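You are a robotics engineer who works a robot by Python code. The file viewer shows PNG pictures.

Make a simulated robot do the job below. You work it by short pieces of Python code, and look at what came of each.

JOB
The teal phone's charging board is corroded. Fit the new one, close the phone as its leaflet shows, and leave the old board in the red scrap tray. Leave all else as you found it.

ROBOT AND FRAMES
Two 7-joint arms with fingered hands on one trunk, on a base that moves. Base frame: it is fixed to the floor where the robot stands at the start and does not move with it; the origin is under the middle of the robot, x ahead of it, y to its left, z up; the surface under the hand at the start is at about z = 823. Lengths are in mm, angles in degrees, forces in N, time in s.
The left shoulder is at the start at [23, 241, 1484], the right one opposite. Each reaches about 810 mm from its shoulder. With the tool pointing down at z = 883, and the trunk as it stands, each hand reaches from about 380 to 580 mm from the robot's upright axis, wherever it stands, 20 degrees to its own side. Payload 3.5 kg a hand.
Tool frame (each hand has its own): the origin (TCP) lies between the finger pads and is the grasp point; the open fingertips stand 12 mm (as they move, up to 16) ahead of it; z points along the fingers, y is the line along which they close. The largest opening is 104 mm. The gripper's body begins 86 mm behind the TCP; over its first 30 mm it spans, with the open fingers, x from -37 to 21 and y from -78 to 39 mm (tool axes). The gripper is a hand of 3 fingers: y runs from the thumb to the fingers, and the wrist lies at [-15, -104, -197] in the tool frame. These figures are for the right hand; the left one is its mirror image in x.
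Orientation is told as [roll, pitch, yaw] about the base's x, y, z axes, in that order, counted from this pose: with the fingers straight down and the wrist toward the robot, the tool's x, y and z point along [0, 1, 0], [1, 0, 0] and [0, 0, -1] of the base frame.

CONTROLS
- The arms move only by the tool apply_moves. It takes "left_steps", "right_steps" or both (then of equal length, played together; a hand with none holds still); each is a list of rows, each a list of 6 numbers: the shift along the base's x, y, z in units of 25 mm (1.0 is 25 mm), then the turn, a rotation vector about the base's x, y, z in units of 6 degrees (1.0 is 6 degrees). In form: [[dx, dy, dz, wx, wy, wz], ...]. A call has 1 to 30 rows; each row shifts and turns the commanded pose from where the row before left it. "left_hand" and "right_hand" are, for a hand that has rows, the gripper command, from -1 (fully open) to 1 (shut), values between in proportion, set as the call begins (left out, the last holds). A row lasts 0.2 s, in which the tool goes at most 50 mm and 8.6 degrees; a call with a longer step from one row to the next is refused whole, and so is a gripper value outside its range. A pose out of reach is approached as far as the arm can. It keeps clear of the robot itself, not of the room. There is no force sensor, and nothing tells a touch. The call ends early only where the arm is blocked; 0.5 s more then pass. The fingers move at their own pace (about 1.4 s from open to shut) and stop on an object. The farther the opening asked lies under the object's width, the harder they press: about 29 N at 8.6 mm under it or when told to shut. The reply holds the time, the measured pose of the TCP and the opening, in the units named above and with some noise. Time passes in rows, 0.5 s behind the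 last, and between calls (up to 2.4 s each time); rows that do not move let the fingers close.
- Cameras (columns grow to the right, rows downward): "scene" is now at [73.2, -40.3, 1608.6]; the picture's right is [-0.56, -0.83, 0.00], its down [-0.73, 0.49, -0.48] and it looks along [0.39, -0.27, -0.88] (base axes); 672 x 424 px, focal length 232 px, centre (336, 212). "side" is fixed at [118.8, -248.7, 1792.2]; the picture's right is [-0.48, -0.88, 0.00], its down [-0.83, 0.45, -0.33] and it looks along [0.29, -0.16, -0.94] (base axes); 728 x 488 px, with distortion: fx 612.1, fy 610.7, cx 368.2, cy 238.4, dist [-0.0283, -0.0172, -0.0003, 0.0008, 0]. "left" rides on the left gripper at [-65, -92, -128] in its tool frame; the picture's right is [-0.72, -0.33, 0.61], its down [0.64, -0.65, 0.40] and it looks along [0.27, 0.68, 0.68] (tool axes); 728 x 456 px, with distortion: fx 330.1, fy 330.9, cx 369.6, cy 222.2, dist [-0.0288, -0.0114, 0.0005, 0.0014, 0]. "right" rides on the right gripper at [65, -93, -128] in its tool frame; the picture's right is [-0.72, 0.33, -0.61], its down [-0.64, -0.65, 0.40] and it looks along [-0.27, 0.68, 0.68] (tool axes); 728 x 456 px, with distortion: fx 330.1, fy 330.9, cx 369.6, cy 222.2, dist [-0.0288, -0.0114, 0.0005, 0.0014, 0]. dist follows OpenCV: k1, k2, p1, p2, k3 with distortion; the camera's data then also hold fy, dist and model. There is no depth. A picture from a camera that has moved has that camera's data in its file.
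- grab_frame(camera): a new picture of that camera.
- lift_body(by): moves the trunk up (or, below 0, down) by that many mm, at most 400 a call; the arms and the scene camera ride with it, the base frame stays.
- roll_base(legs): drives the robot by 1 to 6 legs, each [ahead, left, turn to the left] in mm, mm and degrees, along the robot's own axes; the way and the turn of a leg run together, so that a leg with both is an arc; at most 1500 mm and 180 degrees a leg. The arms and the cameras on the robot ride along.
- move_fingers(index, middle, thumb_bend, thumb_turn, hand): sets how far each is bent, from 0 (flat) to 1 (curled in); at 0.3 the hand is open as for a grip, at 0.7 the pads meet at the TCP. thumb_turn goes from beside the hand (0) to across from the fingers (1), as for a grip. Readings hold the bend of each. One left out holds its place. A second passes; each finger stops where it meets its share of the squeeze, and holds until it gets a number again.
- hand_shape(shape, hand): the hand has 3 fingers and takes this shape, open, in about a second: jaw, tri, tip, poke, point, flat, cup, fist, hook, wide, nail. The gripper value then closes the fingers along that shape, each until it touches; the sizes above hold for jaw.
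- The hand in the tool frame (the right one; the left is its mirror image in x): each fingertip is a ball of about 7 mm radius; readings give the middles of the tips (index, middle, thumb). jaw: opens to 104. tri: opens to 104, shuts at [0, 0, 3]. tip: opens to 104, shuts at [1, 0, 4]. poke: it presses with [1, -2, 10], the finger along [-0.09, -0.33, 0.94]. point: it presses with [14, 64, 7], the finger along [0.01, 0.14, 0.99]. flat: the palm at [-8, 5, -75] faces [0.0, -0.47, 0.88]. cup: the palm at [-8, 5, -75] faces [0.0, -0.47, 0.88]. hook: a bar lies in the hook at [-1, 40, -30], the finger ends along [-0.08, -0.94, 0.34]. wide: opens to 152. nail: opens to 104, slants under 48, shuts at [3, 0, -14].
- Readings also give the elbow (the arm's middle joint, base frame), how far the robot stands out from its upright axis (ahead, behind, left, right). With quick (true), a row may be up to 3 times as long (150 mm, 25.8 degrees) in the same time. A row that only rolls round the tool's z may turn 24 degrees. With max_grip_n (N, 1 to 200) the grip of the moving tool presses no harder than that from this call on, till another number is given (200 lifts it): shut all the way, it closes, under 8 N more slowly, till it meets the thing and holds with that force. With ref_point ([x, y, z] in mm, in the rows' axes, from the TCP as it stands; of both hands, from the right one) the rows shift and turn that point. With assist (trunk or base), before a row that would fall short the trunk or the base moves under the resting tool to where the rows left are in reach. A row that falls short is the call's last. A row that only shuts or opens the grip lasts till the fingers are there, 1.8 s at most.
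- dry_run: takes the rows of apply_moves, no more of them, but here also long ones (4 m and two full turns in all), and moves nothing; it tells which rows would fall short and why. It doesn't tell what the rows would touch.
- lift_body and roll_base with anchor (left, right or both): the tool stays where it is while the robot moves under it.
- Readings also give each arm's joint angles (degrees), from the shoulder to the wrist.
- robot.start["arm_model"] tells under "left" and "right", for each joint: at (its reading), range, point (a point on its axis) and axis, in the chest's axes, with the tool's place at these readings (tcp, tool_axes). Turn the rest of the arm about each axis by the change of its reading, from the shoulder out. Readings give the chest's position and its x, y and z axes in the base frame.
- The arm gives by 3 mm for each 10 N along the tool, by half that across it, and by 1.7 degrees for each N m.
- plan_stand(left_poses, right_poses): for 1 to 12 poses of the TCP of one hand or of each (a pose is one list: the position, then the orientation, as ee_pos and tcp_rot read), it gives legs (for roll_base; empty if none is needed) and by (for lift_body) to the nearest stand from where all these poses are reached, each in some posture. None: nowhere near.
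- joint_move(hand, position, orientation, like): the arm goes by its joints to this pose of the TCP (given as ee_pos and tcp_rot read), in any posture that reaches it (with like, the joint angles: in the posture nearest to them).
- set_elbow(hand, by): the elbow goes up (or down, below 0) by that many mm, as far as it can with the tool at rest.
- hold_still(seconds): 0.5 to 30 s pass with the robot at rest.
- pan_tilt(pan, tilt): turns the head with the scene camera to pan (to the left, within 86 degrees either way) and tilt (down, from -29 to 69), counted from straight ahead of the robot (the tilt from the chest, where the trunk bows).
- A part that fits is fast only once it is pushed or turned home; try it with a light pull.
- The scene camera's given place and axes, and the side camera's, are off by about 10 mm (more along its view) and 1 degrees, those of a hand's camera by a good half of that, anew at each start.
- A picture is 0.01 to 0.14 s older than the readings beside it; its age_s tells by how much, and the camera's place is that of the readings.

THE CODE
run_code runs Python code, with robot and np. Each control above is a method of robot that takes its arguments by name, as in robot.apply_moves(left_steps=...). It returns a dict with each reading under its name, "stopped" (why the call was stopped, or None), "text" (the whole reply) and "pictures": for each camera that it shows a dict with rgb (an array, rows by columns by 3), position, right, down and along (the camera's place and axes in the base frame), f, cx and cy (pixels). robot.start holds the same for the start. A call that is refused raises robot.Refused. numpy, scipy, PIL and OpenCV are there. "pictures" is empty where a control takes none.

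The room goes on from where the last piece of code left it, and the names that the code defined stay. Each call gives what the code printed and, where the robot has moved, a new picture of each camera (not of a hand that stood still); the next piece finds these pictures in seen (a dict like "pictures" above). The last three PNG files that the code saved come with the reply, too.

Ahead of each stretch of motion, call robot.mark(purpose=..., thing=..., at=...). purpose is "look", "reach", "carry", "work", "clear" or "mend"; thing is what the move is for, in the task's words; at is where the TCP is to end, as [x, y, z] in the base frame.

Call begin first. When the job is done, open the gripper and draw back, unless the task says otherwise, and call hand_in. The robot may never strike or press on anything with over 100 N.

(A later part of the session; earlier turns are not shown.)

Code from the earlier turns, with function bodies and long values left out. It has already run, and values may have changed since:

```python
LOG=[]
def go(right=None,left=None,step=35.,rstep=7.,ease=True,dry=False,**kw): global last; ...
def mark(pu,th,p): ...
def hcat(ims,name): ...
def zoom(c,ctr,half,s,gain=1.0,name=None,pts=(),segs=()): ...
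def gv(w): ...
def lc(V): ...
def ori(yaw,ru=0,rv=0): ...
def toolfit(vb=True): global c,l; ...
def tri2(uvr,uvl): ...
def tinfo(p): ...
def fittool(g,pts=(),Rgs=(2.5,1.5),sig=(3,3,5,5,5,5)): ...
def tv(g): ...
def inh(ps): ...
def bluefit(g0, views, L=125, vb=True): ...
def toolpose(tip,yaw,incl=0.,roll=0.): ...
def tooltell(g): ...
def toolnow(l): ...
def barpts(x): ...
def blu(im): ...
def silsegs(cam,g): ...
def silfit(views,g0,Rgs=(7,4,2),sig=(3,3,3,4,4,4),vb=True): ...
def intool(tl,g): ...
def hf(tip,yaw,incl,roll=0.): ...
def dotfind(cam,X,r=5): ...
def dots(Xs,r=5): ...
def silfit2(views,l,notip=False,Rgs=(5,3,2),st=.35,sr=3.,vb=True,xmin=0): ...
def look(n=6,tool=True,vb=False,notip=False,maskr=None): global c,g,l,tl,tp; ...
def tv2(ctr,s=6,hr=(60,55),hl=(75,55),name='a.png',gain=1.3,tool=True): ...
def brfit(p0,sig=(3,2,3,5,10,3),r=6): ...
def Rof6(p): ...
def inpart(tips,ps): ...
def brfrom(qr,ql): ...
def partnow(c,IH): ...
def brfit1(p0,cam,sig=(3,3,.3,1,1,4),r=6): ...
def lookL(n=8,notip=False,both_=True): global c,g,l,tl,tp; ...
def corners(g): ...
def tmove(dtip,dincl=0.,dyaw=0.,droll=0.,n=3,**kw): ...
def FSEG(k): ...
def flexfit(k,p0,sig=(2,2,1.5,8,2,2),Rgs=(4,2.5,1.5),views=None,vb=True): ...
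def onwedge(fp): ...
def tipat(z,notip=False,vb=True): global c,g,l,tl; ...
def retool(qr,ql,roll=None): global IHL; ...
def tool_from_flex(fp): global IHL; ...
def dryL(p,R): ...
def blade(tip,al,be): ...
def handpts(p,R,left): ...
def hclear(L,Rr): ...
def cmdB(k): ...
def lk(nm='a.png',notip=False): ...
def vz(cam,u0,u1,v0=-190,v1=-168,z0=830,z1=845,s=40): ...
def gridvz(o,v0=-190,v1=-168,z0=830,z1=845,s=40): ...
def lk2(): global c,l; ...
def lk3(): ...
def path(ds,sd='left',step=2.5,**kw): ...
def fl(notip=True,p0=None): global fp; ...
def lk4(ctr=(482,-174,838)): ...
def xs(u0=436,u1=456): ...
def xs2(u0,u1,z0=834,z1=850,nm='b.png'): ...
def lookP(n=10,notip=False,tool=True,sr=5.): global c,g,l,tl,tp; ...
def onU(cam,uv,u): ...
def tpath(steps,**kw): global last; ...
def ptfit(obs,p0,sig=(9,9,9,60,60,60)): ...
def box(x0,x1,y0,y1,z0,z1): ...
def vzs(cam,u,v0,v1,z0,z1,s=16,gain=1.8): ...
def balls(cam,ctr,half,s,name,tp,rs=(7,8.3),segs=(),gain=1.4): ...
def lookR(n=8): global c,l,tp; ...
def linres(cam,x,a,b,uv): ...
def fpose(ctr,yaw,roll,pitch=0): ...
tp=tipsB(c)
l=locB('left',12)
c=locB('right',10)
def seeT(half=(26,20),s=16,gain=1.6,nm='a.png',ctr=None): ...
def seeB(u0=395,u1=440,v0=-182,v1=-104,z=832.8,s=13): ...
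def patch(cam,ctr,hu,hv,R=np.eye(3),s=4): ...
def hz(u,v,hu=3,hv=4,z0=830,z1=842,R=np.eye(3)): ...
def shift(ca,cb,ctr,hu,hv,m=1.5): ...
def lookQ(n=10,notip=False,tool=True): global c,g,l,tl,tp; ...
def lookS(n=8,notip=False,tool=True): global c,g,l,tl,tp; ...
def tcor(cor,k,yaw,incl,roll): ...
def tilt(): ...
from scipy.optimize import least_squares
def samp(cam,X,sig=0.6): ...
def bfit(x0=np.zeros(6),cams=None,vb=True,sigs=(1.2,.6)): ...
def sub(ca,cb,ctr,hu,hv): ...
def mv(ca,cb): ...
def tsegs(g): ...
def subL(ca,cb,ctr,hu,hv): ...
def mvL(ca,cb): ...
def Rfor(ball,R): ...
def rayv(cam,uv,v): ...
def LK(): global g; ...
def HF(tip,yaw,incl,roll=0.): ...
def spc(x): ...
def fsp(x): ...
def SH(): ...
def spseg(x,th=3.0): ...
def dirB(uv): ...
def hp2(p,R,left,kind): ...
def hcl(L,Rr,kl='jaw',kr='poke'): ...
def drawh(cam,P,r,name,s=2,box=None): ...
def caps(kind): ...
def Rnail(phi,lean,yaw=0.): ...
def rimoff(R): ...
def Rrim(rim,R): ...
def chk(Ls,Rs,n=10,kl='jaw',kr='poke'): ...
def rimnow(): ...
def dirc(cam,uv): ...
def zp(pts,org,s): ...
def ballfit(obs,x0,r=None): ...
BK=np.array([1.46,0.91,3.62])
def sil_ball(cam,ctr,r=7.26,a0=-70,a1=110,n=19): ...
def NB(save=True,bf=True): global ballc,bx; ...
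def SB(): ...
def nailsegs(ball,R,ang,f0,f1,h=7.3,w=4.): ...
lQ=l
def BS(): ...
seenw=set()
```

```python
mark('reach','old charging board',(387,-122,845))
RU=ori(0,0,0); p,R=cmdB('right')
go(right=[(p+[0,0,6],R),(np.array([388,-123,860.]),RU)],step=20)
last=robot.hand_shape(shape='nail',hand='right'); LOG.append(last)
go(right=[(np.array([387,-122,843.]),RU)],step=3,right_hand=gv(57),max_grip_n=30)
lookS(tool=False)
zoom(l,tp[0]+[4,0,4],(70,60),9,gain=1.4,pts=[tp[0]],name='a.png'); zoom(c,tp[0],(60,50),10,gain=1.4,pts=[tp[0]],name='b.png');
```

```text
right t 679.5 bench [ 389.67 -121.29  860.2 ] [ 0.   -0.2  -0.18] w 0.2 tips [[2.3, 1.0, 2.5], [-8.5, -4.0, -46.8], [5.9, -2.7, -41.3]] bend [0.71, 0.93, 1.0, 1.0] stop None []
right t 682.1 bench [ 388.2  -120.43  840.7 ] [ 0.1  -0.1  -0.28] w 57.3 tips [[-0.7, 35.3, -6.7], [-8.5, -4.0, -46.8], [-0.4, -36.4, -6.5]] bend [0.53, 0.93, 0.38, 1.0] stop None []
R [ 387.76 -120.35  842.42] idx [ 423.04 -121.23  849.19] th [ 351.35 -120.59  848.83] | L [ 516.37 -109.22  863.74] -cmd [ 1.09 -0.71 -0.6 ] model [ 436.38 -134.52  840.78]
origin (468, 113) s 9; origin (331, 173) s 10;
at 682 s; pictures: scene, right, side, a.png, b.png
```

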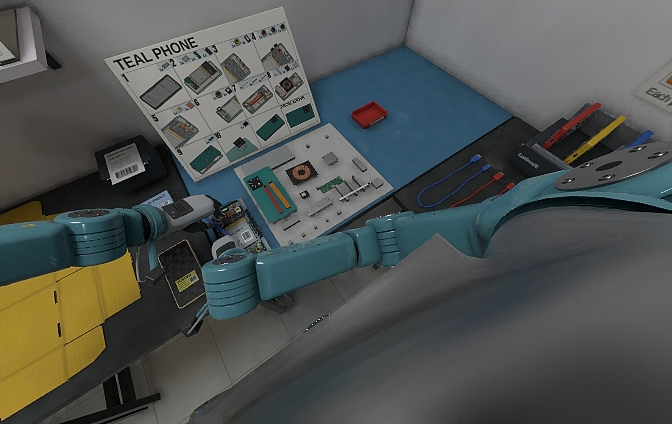

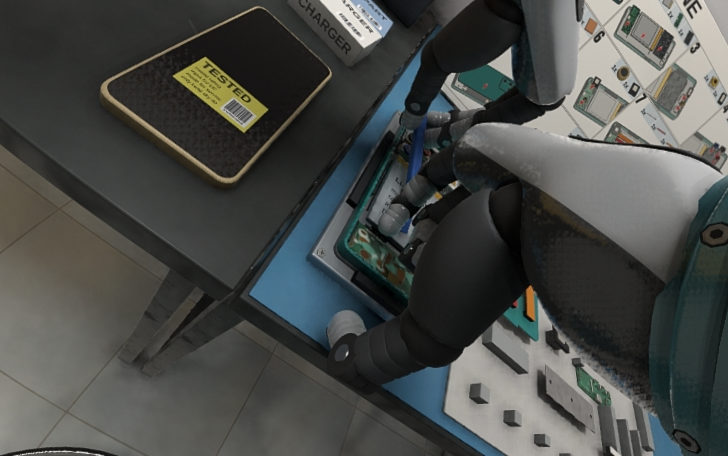

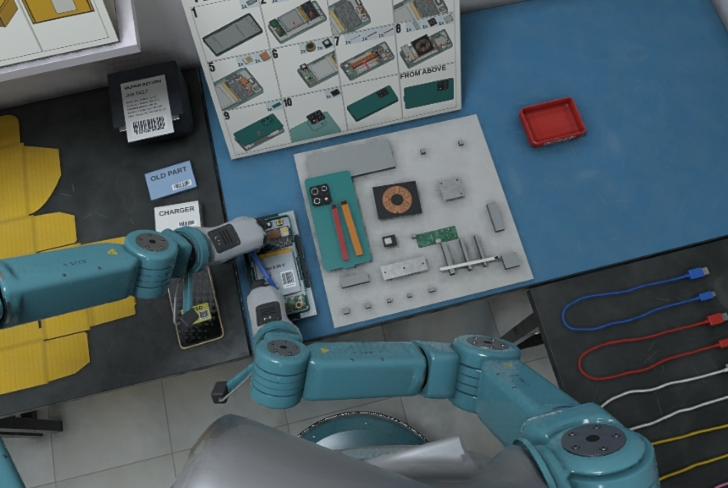

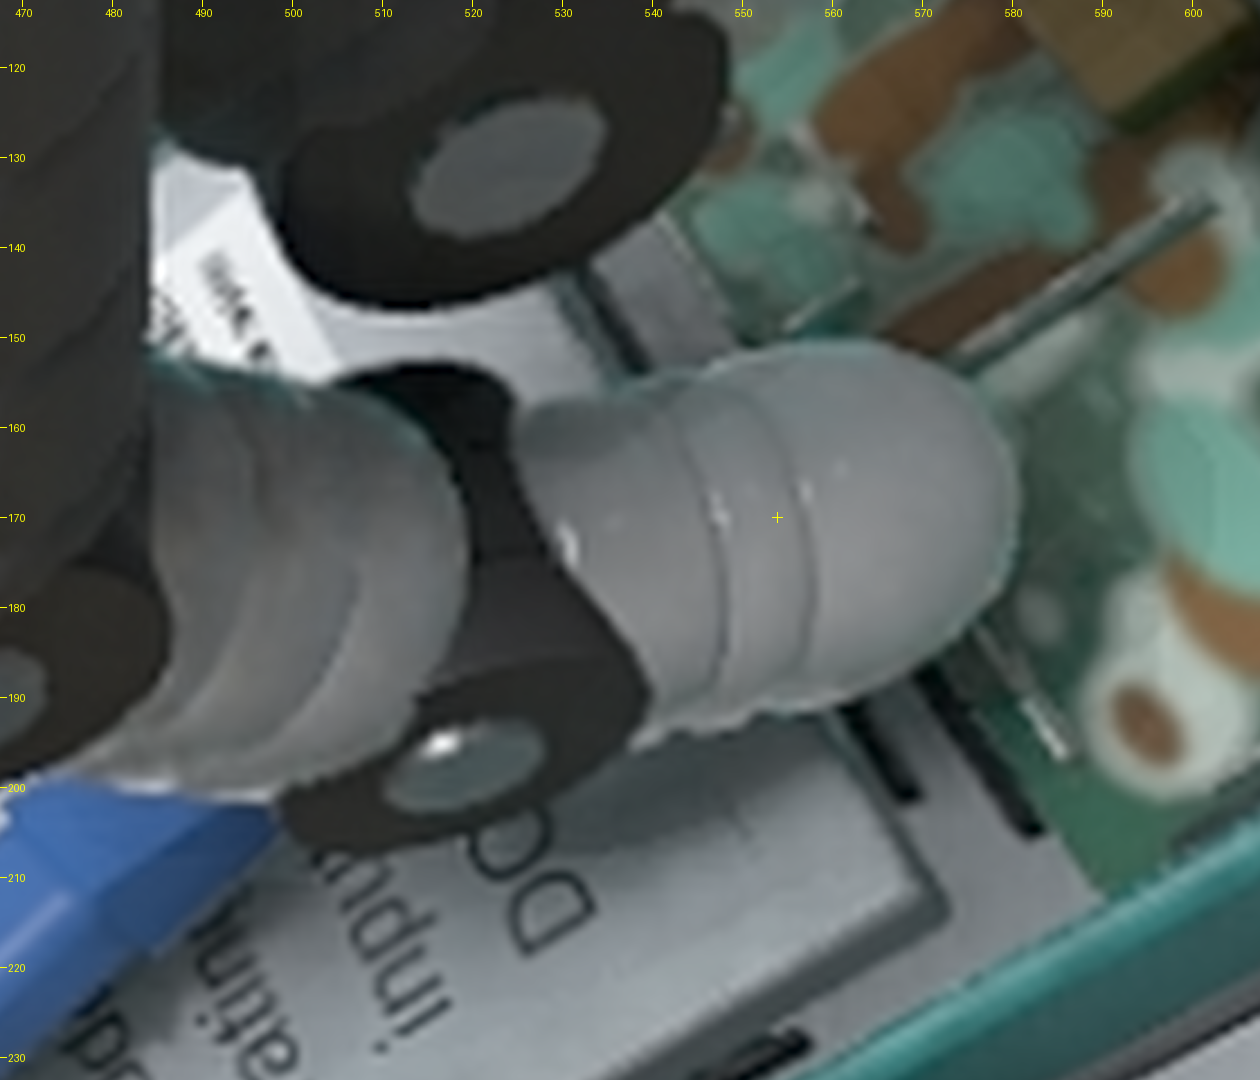

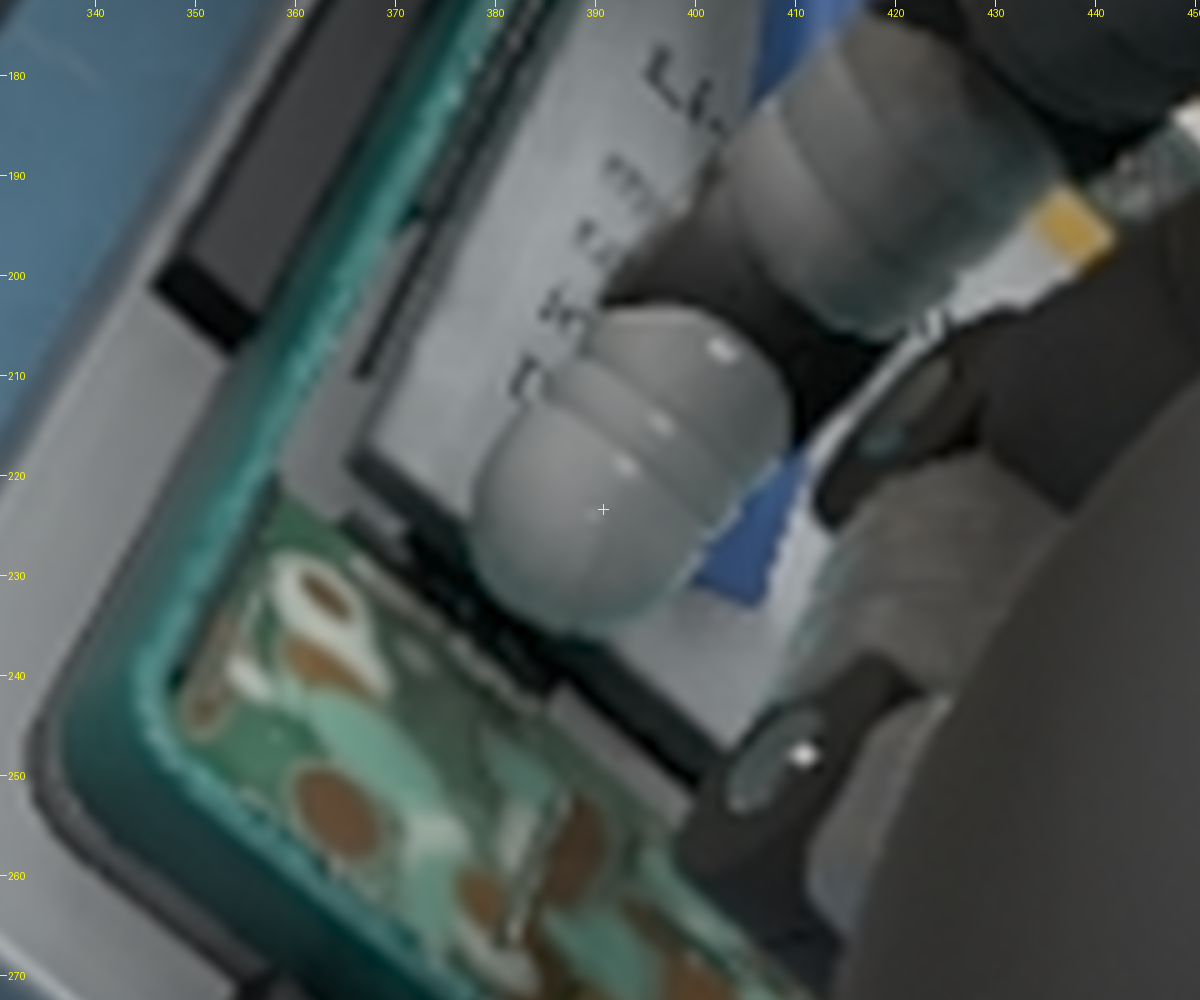

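```python
x=ballfit([(l,zp([(830,338),(900,348),(970,390),(1010,450),(1018,520),(995,595),(940,650),(870,695)],(468,113),9)),(c,zp([(510,415),(480,470),(470,530),(485,585),(530,622),(590,635),(650,615),(690,575)],(331,173),10))],tp[0])
BKn=c['Rt'].T@(x[:3]-c['tcp']); print('in tool',BKn.round(2))
C,d=dirc(l,zp([(465,765)],(468,113),9)[0])
for dv in (7,8.5,10,11.5):
    P=C+d*((x[1]+dv-C[1])/d[1]); q=P-x[:3]; print(dv,q.round(1),'angle',np.degrees(np.arctan2(q[2],q[0])).round(0),'len',np.hypot(q[0],q[2]).round(1))
print('middle PIP cap',tri2(zp([(900,405)],(331,173),10)[0],zp([(508,167)],(468,113),9)[0]))
```

```text
[ 422.12 -120.46  848.85    7.11] [-0.06  0.01  0.04  0.06  0.01  0.05 -0.11  0.22  0.21 -0.37 -0.22  0.17  0.06  0.02 -0.08 -0.03 -0.  ]
in tool [ 0.06 34.38 -6.36]
7 [13.3  7.   9.2] angle 35.0 len 16.2
8.5 [12.7  8.5 11.3] angle 42.0 len 17.0
10 [12.  10.  13.5] angle 48.0 len 18.0
11.5 [11.3 11.5 15.6] angle 54.0 len 19.3
middle PIP cap (array([ 420.23, -124.2 ,  871.7 ]), [0.03, 0.03])
at 682 s; pictures: none, as the robot has not moved
```

```python
BKp=BK.copy(); BK=BKn.copy(); RV=ori(0,0,6)
def NB(save=True):
    global ballc
    lookS(tool=False); b0=c['tcp']+c['Rt']@BK; ctr=b0.copy()
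    for it in range(3):
        pl=sil_ball(l,ctr,r=7.1,a0=-85,a1=65,n=16); pr=sil_ball(c,ctr,r=7.1,a0=50,a1=210,n=14)
        rays=[dirc(l,p) for p in pl]+[dirc(c,p) for p in pr]
        f=lambda x:np.r_[[np.linalg.norm(np.cross(x-C,d))-7.15 for C,d in rays],0.08*(x-b0)]
        s=least_squares(f,ctr,loss='soft_l1',f_scale=.15); ctr=ballc=s.x
    print('ball',ballc.round(2),'defl',(ballc-b0).round(2),'med',np.median(abs(s.fun)).round(2),'R-cmd',(c['tcp']-cmdB('right')[0]).round(2))
    if save: hcat([zoom(l,(417,-121,836),(45,45),9,gain=1.4,pts=[ballc]),zoom(c,(417,-121,838),(33,33),12,gain=1.5,pts=[ballc])],'a.png')
NB(False); off=c['tcp']-cmdB('right')[0]
mark('work','old charging board',(388,-121,836))
go(right=[(np.array([423.9,-121.7,844.2])-RV@BK-off,RV)],step=2,rstep=2); NB()
```

```text
R [ 387.76 -120.34  842.42] idx [ 423.04 -121.23  849.19] th [ 351.35 -120.59  848.84] | L [ 516.37 -109.23  863.73] -cmd [ 1.09 -0.72 -0.6 ] model [ 436.38 -134.52  840.77]
ball [ 422.13 -120.52  848.85] defl [ 0.   -0.06 -0.01] med 0.09 R-cmd [ 0.76  1.66 -0.58]
right t 683.5 bench [ 388.99 -121.05  840.7 ] [ 0.2   5.9  -0.18] w 56.9 tips [[-0.7, 35.3, -6.7], [-8.5, -4.0, -46.8], [-0.2, -36.4, -8.5]] bend [0.53, 0.93, 0.38, 1.0] stop None []
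R [ 389.19 -121.86  841.62] idx [ 424.98 -122.76  844.66] th [ 353.85 -121.89  853.81] | L [ 516.39 -109.19  863.75] -cmd [ 1.11 -0.68 -0.58] model [ 436.41 -134.51  840.81]
ball [ 424.59 -121.69  844.79] defl [0.55 0.3  0.37] med 0.09 R-cmd [ 0.9   1.56 -0.43]
origin (541, 129) s 9; origin (344, 202) s 12;
at 684 s; pictures: scene, right, side, a.png
```

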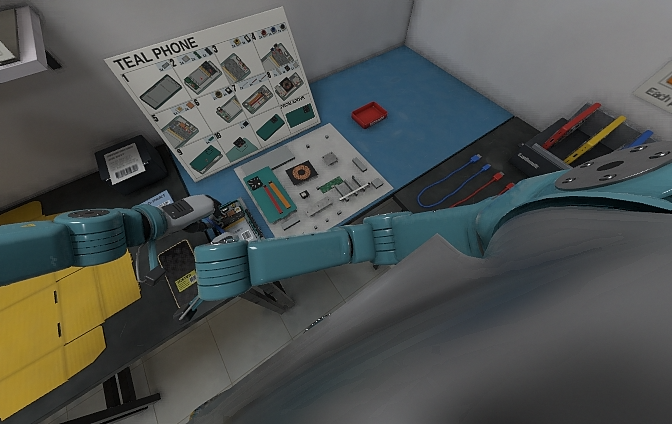

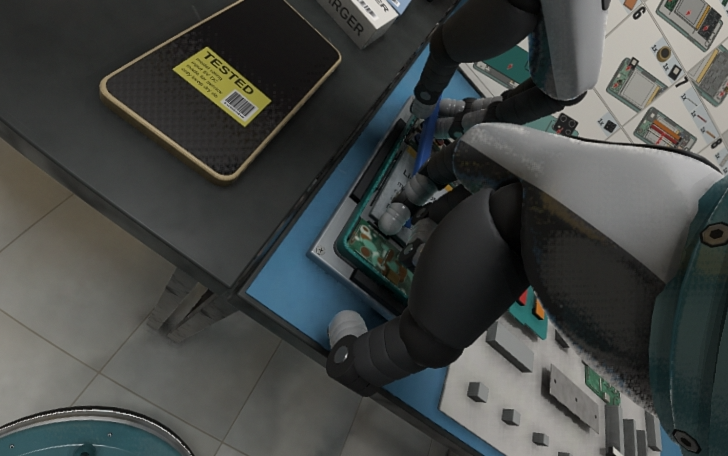

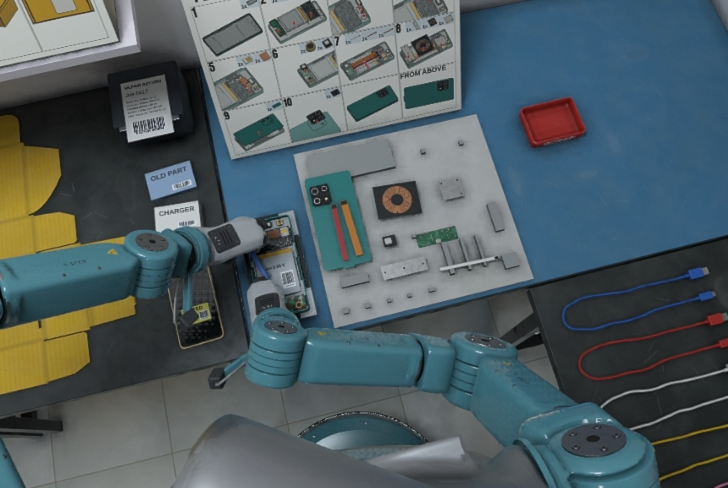

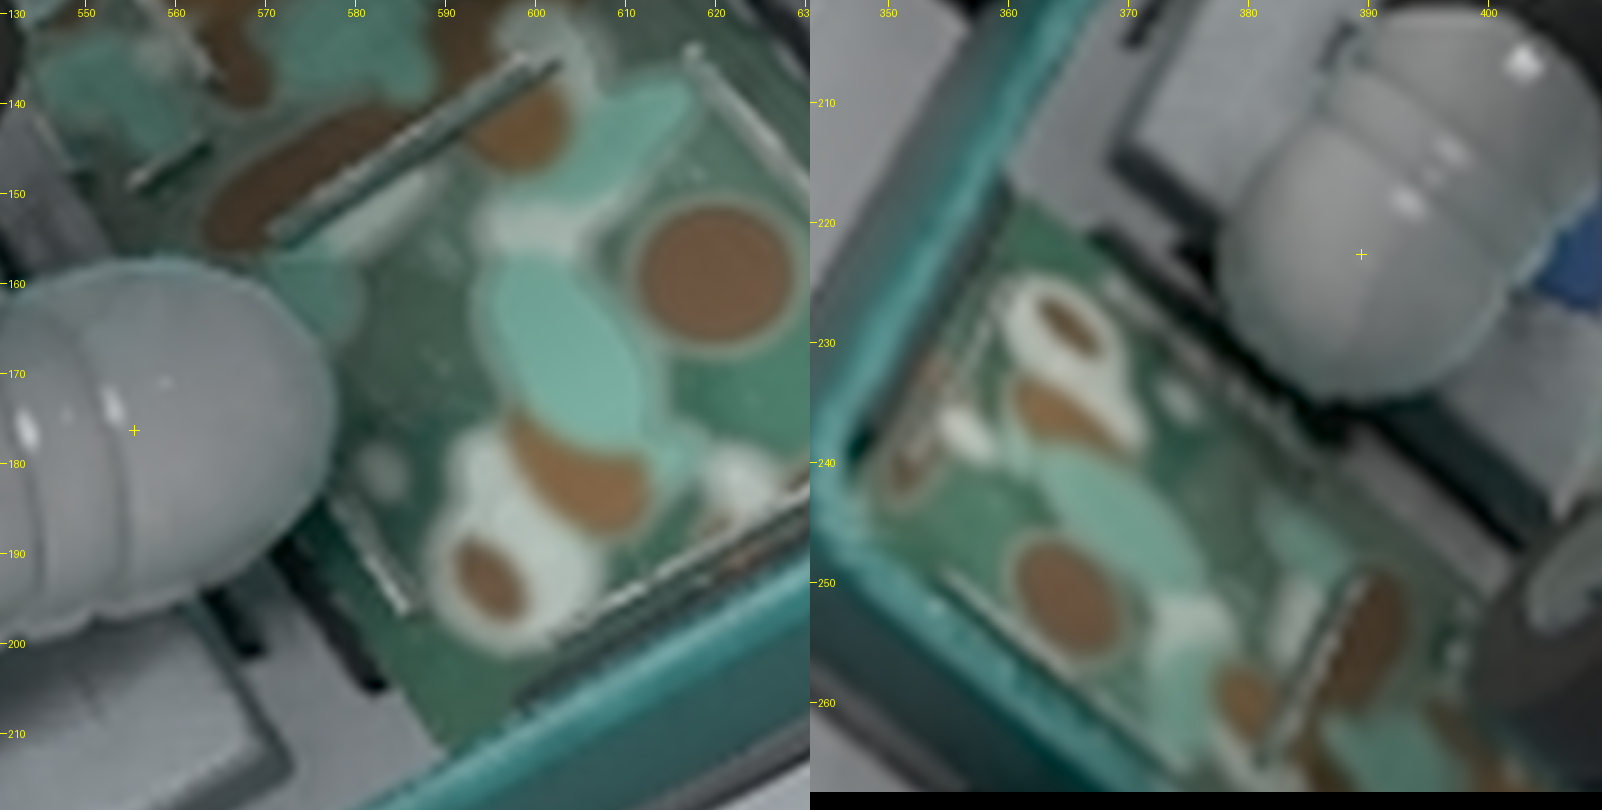

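```python
lP=l; path([(-1.3,0,-3.8)],sd='right',step=1.1); NB(); SB()
```

```text
right t 684.8 bench [ 387.26 -120.79  838.  ] [ 0.2   5.8  -0.18] w 56.9 tips [[-0.4, 36.0, -7.5], [-8.5, -4.0, -46.8], [-0.2, -36.4, -8.5]] bend [0.52, 0.93, 0.38, 1.0] stop None []
R [ 387.43 -122.31  838.14] idx [ 424.   -122.88  841.97] th [ 352.07 -122.39  850.27] | L [ 516.46 -109.14  863.74] -cmd [ 1.18 -0.63 -0.59] model [ 436.47 -134.46  840.8 ]
ball [ 423.65 -122.1   841.56] defl [1.38 0.3  0.55] med 0.1 R-cmd [ 0.44  1.11 -0.11]
origin (541, 129) s 9; origin (348, 197) s 12; [('farL', [0.0, 0.1]), ('nearL', [0.0, 0.0]), ('nearR', [-2.8, 3.0]), ('batt', [0.0, 0.1])]
at 685 s; pictures: scene, right, side, a.png
```

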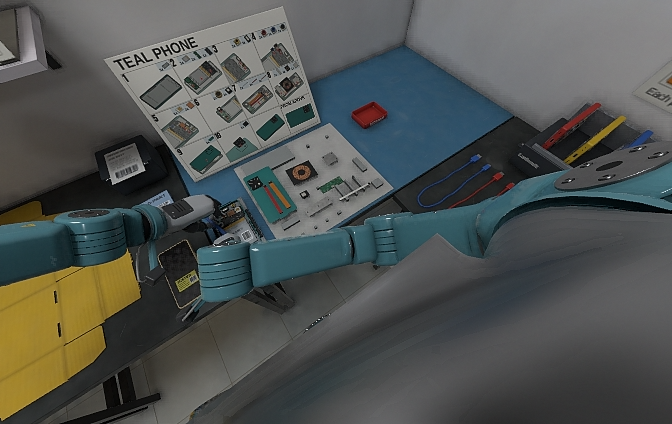

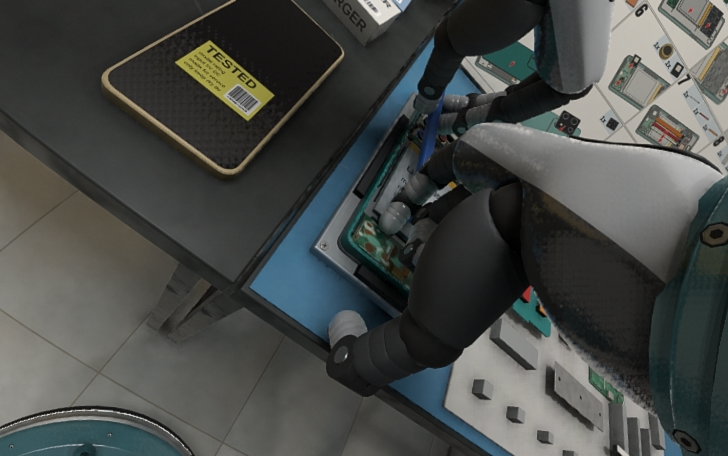

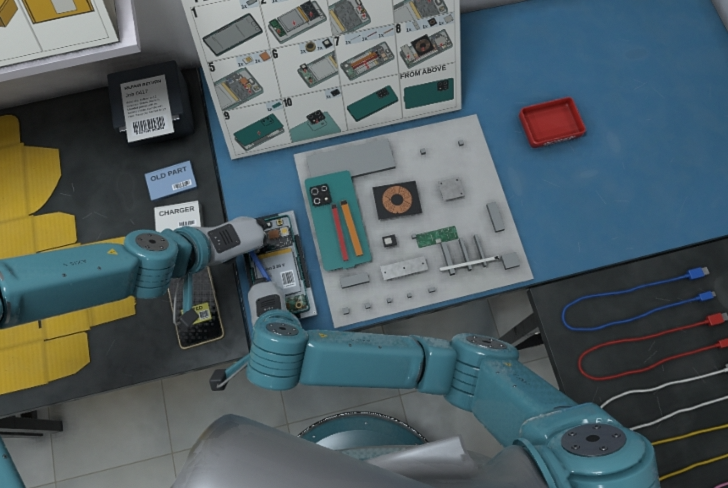

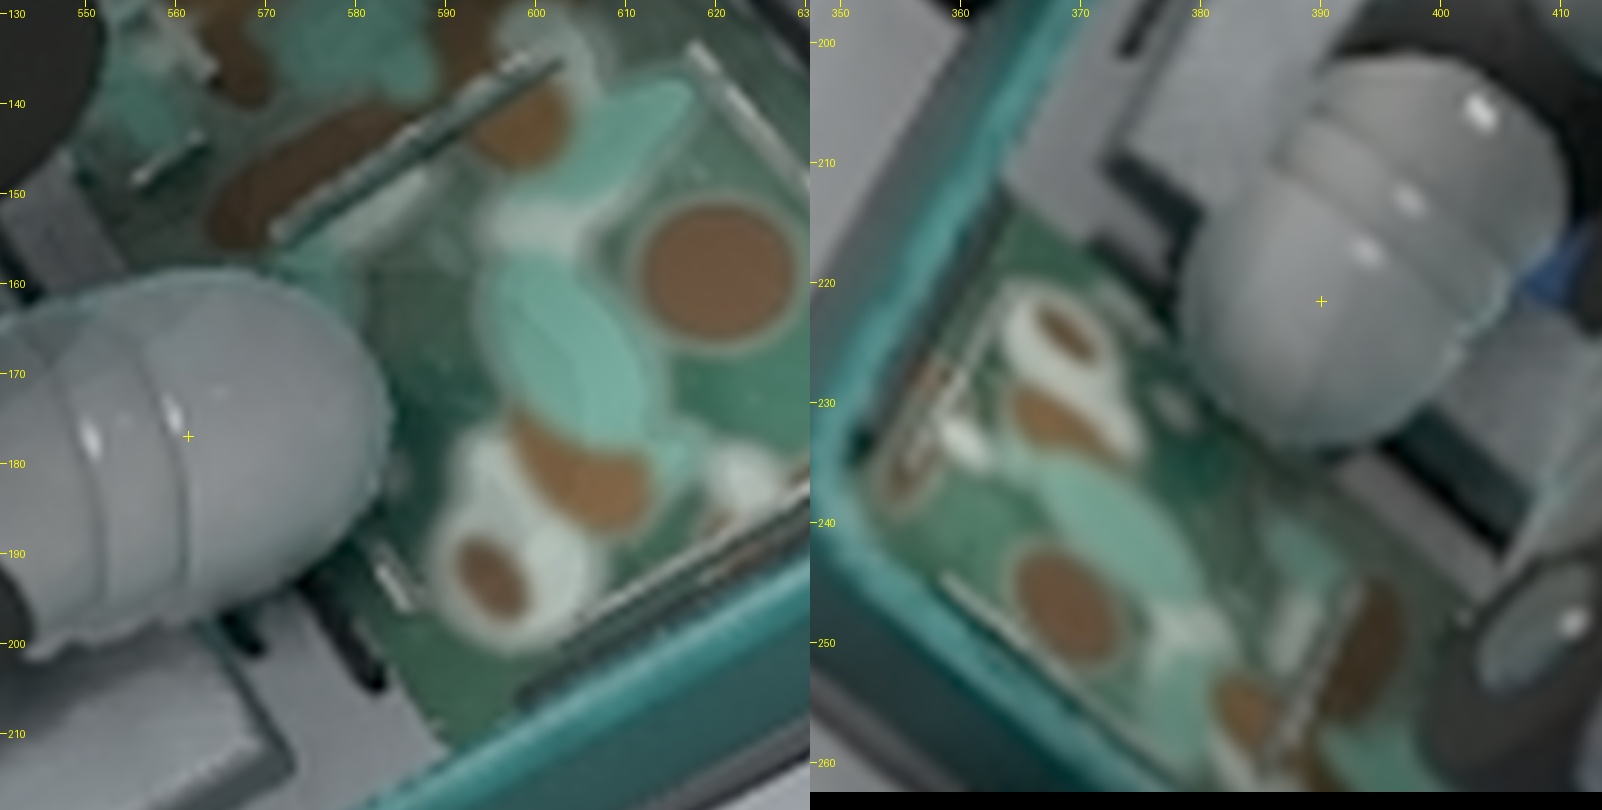

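```python
def SB():
    print([(nm,shift(lP,l,ctr,hu,hv,3)[0].round(2).tolist()) for nm,ctr,hu,hv in(('farL',(419,-112.5,832.7),3,2.5),('nearL',(405,-120,832.7),3.5,5),('shell',(404,-138,834),3,3),('batt',(434,-114,835.7),5,2.5))])
path([(-1,0,-0.7),(-2.2,0,-0.2)],sd='right',step=0.8); NB(); SB()
```

```text
right t 686.3 bench [ 385.72 -121.61  837.5 ] [-0.2   5.7  -0.18] w 57.1 tips [[0.0, 37.2, -7.0], [-8.5, -4.0, -46.8], [-0.2, -36.4, -8.5]] bend [0.51, 0.93, 0.38, 1.0] stop None []
R [ 385.44 -122.05  838.21] idx [ 423.15 -122.19  841.47] th [ 350.06 -122.05  850.29] | L [ 516.57 -109.16  863.65] -cmd [ 1.29 -0.65 -0.69] model [ 436.58 -134.47  840.73]
ball [ 419.79 -122.07  839.72] defl [-0.49  0.05 -1.4 ] med 0.46 R-cmd [1.65 1.37 0.86]
origin (541, 129) s 9; origin (350, 195) s 12; [('farL', [-0.1, 0.1]), ('nearL', [0.0, 0.0]), ('shell', [0.0, 0.0]), ('batt', [-0.2, 0.1])]
at 686 s; pictures: scene, side, a.png
```

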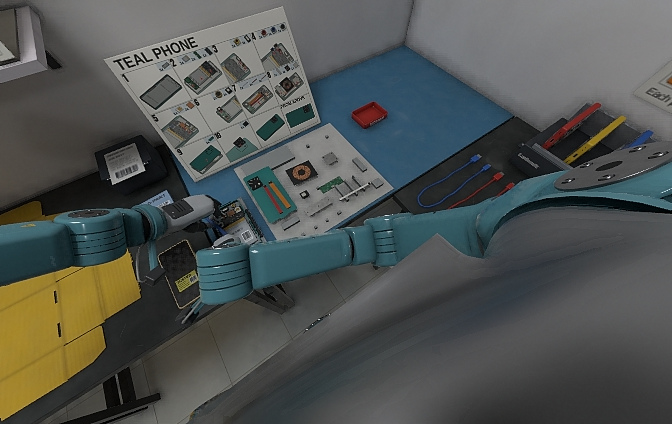

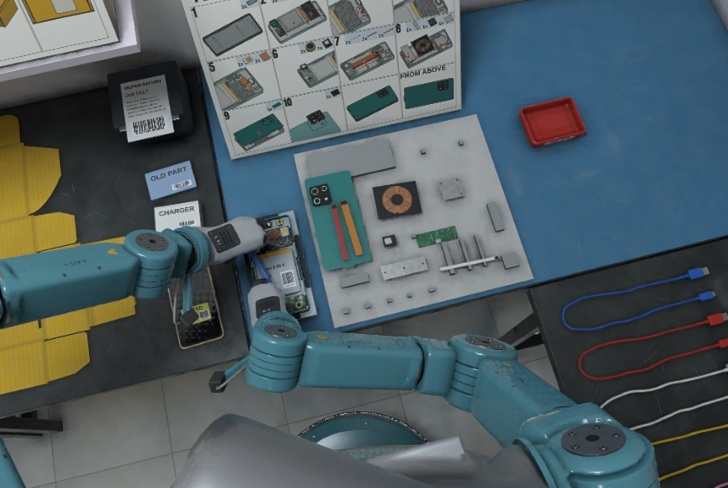

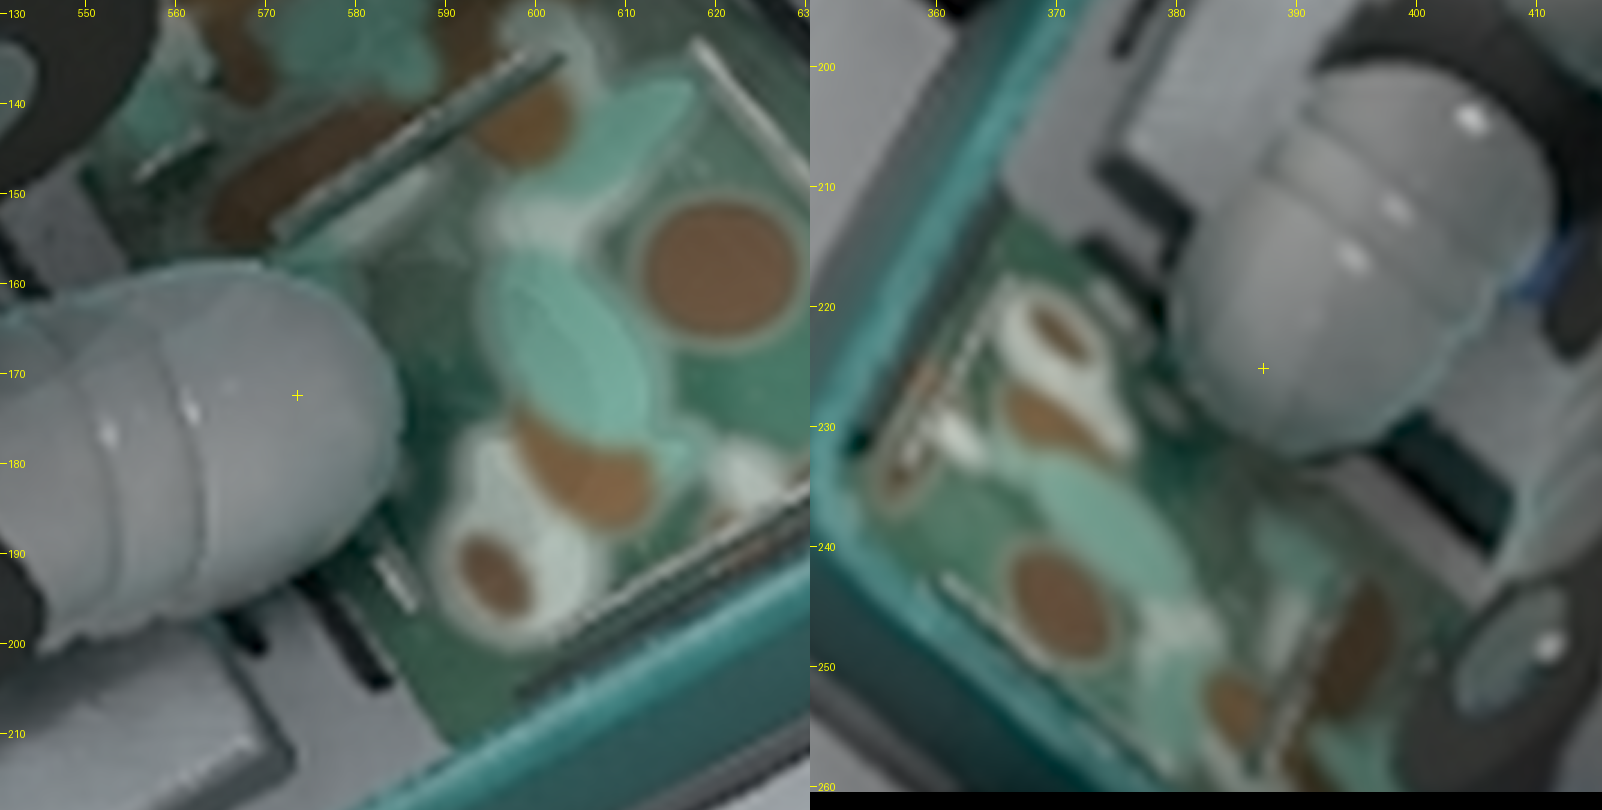

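```python
def NB(save=True,look=True):
    global ballc
    if look: lookS(tool=False)
    b0=c['tcp']+c['Rt']@BK; ctr=tp[0].copy()
    for it in range(4):
        pl=sil_ball(l,ctr,r=7.1,a0=-85,a1=65,n=16); pr=sil_ball(c,ctr,r=7.1,a0=50,a1=210,n=14)
        rays=[dirc(l,p) for p in pl]+[dirc(c,p) for p in pr]
        f=lambda x:np.r_[[np.linalg.norm(np.cross(x-C,d))-7.15 for C,d in rays],0.08*(x-tp[0])]
        s=least_squares(f,ctr,loss='soft_l1',f_scale=.15); ctr=ballc=s.x
    print('ball',ballc.round(2),'defl',(ballc-b0).round(2),'med',np.median(abs(s.fun)).round(2),'R-cmd',(c['tcp']-cmdB('right')[0]).round(2))
    if save: hcat([zoom(l,(415,-121,836),(45,45),9,gain=1.4,pts=[ballc]),zoom(c,(415,-121,838),(33,33),12,gain=1.5,pts=[ballc])],'a.png')
NB(False,False)
path([(-3,0,0)],sd='right',step=0.8); NB(); SB()
```

```text
ball [ 423.3  -122.14  841.4 ] defl [ 3.03 -0.02  0.28] med 0.09 R-cmd [1.65 1.37 0.86]
right t 687.7 bench [ 384.07 -121.63  837.1 ] [-0.2   5.5  -0.18] w 57.3 tips [[0.1, 37.6, -6.6], [-8.5, -4.0, -46.8], [-0.2, -36.4, -8.5]] bend [0.5, 0.93, 0.38, 1.0] stop None []
R [ 384.72 -121.73  838.39] idx [ 422.78 -121.8   841.33] th [ 349.31 -121.73  850.36] | L [ 516.86 -109.    863.51] -cmd [ 1.58 -0.49 -0.83] model [ 436.86 -134.36  840.65]
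ball [ 422.89 -122.13  841.38] defl [ 3.34 -0.31 -0.03] med 0.09 R-cmd [3.93 1.69 1.04]
origin (547, 125) s 9; origin (349, 197) s 12; [('farL', [-0.2, 0.0]), ('nearL', [-0.1, -0.1]), ('shell', [0.0, -0.2]), ('batt', [0.7, 0.0])]
at 688 s; pictures: scene, side, a.png
```

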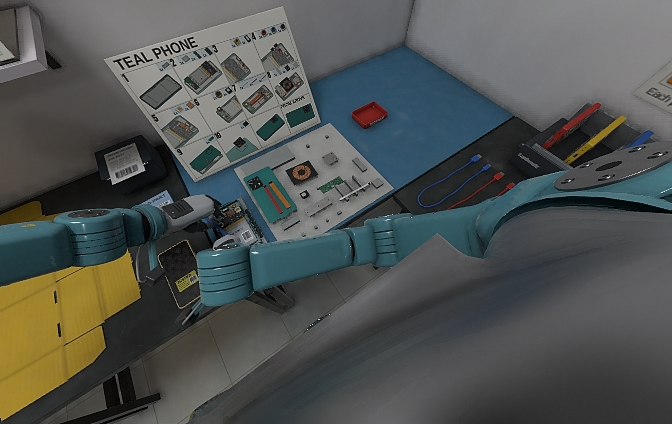

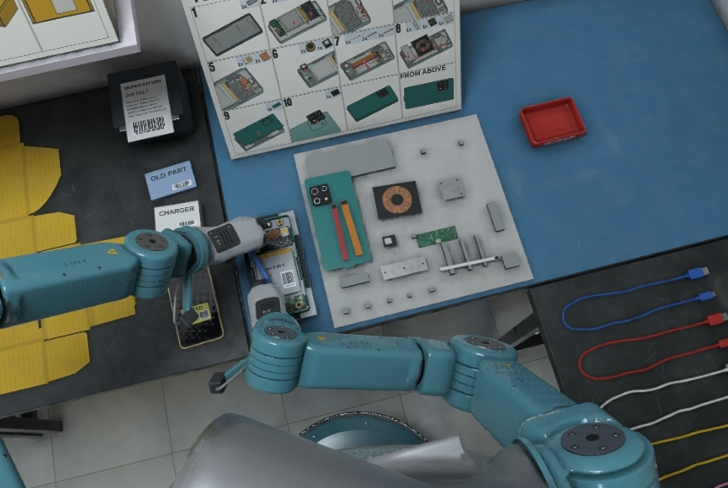

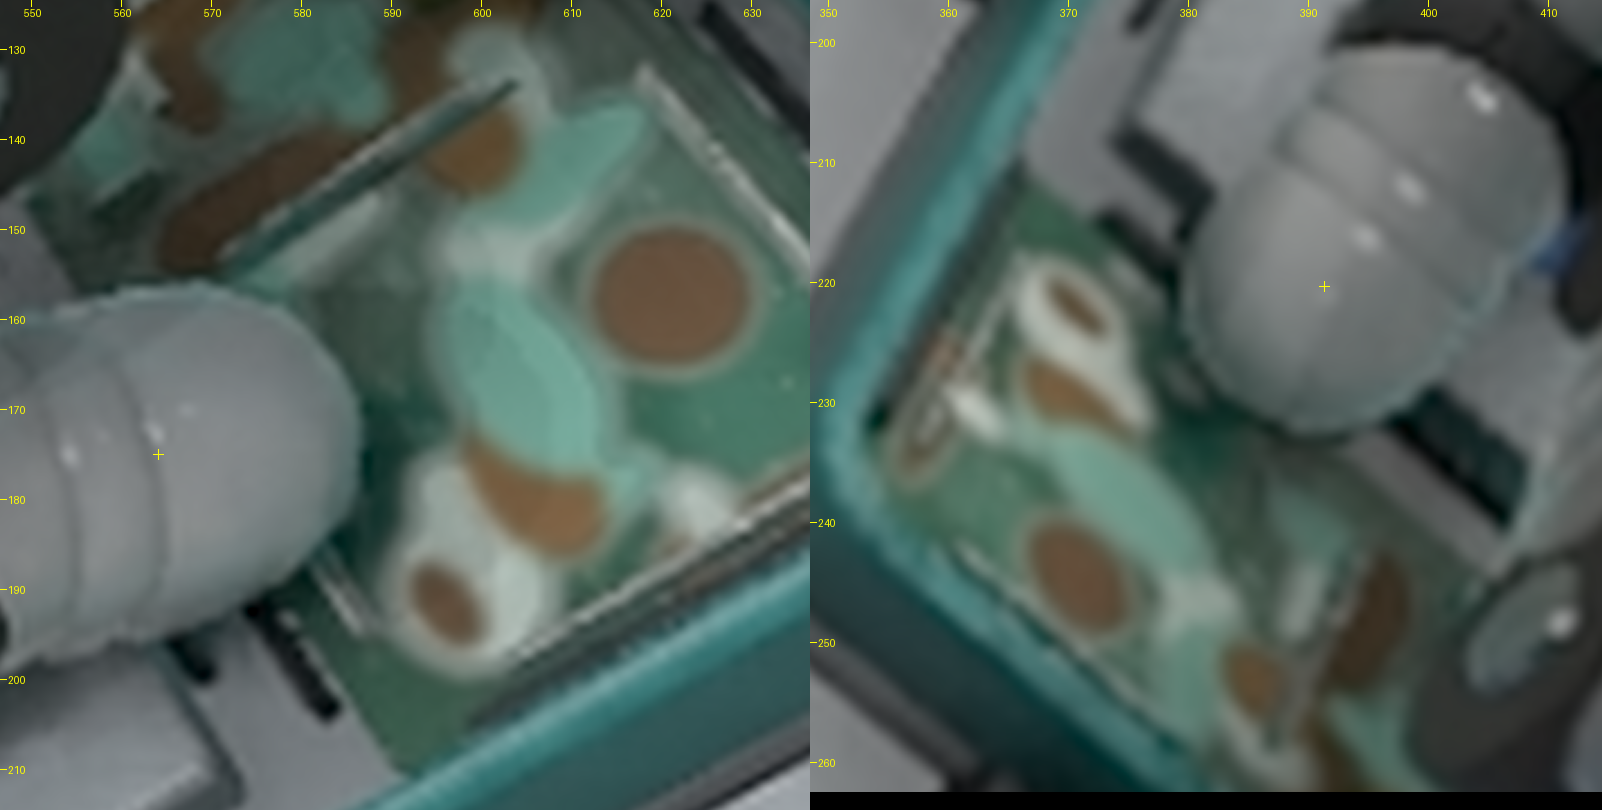

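```python
path([(0,0,4.2)],sd='right',step=0.9); NB(); SB()
```

```text
right t 689.0 bench [ 381.47 -119.63  840.9 ] [-0.1   6.   -0.18] w 56.7 tips [[0.7, 35.5, -7.2], [-8.5, -4.0, -46.8], [-0.2, -36.4, -8.5]] bend [0.53, 0.93, 0.38, 1.0] stop None []
R [ 380.69 -121.33  842.04] idx [ 416.76 -120.75  845.43] th [ 345.4  -121.33  854.34] | L [ 516.34 -109.12  863.93] -cmd [ 1.06 -0.61 -0.41] model [ 436.35 -134.46  841.  ]
ball [ 416.06 -120.92  845.35] defl [0.51 0.46 0.63] med 0.09 R-cmd [-0.1   2.09  0.49]
origin (546, 126) s 9; origin (348, 195) s 12; [('farL', [0.0, -0.1]), ('nearL', [0.0, -0.2]), ('shell', [0.0, 0.0]), ('batt', [-0.1, -0.2])]
at 689 s; pictures: scene, right, side, a.png
```

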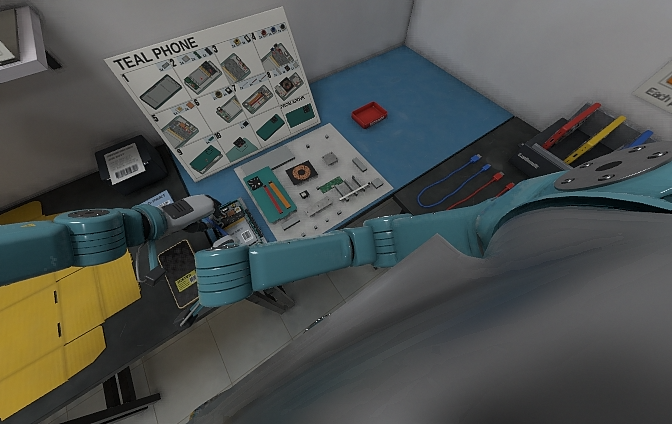

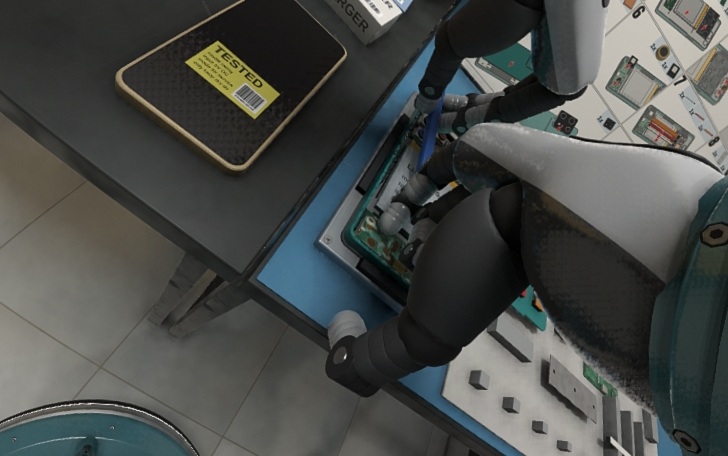

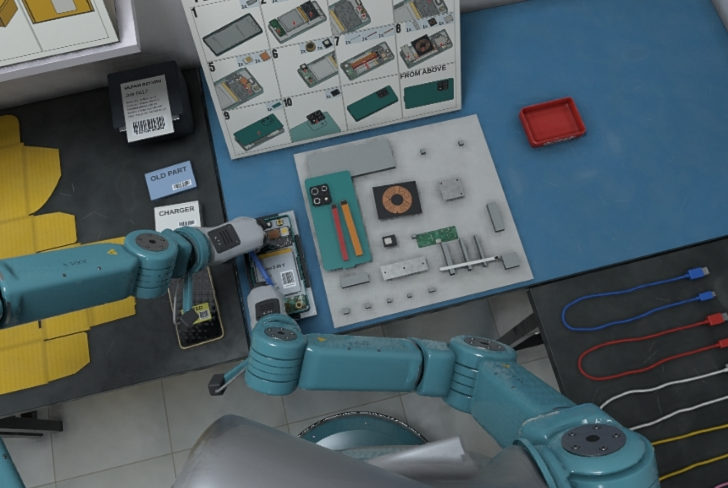

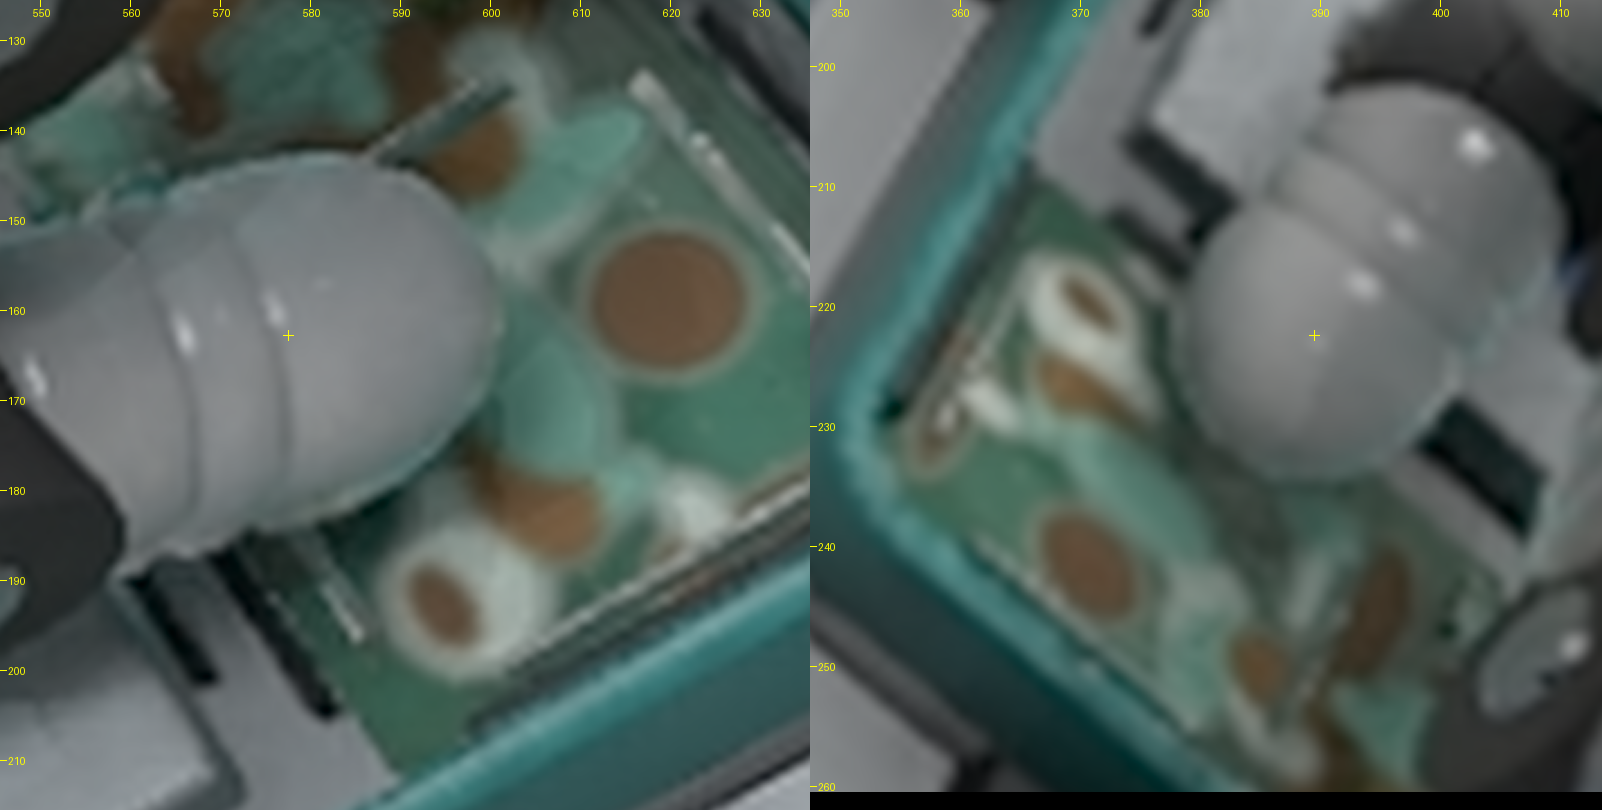

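```python
path([(5.2,-0.8,-0.3),(0,0,-1.0)],sd='right',step=2.6); NB()
```

```text
right t 689.8 bench [ 386.82 -120.28  838.4 ] [-0.1   6.   -0.18] w 56.8 tips [[0.7, 35.5, -7.2], [-8.5, -4.0, -46.8], [-0.2, -36.4, -8.5]] bend [0.53, 0.93, 0.38, 1.0] stop None []
R [ 385.99 -121.66  839.9 ] idx [ 422.05 -121.07  843.32] th [ 350.69 -121.7   852.19] | L [ 516.42 -109.14  863.81] -cmd [ 1.14 -0.64 -0.52] model [ 436.43 -134.5   840.9 ]
ball [ 421.81 -121.48  843.02] defl [0.97 0.23 0.41] med 0.08 R-cmd [ 0.    2.56 -0.35]
origin (546, 126) s 9; origin (347, 200) s 12;
at 690 s; pictures: scene, right, side, a.png
```

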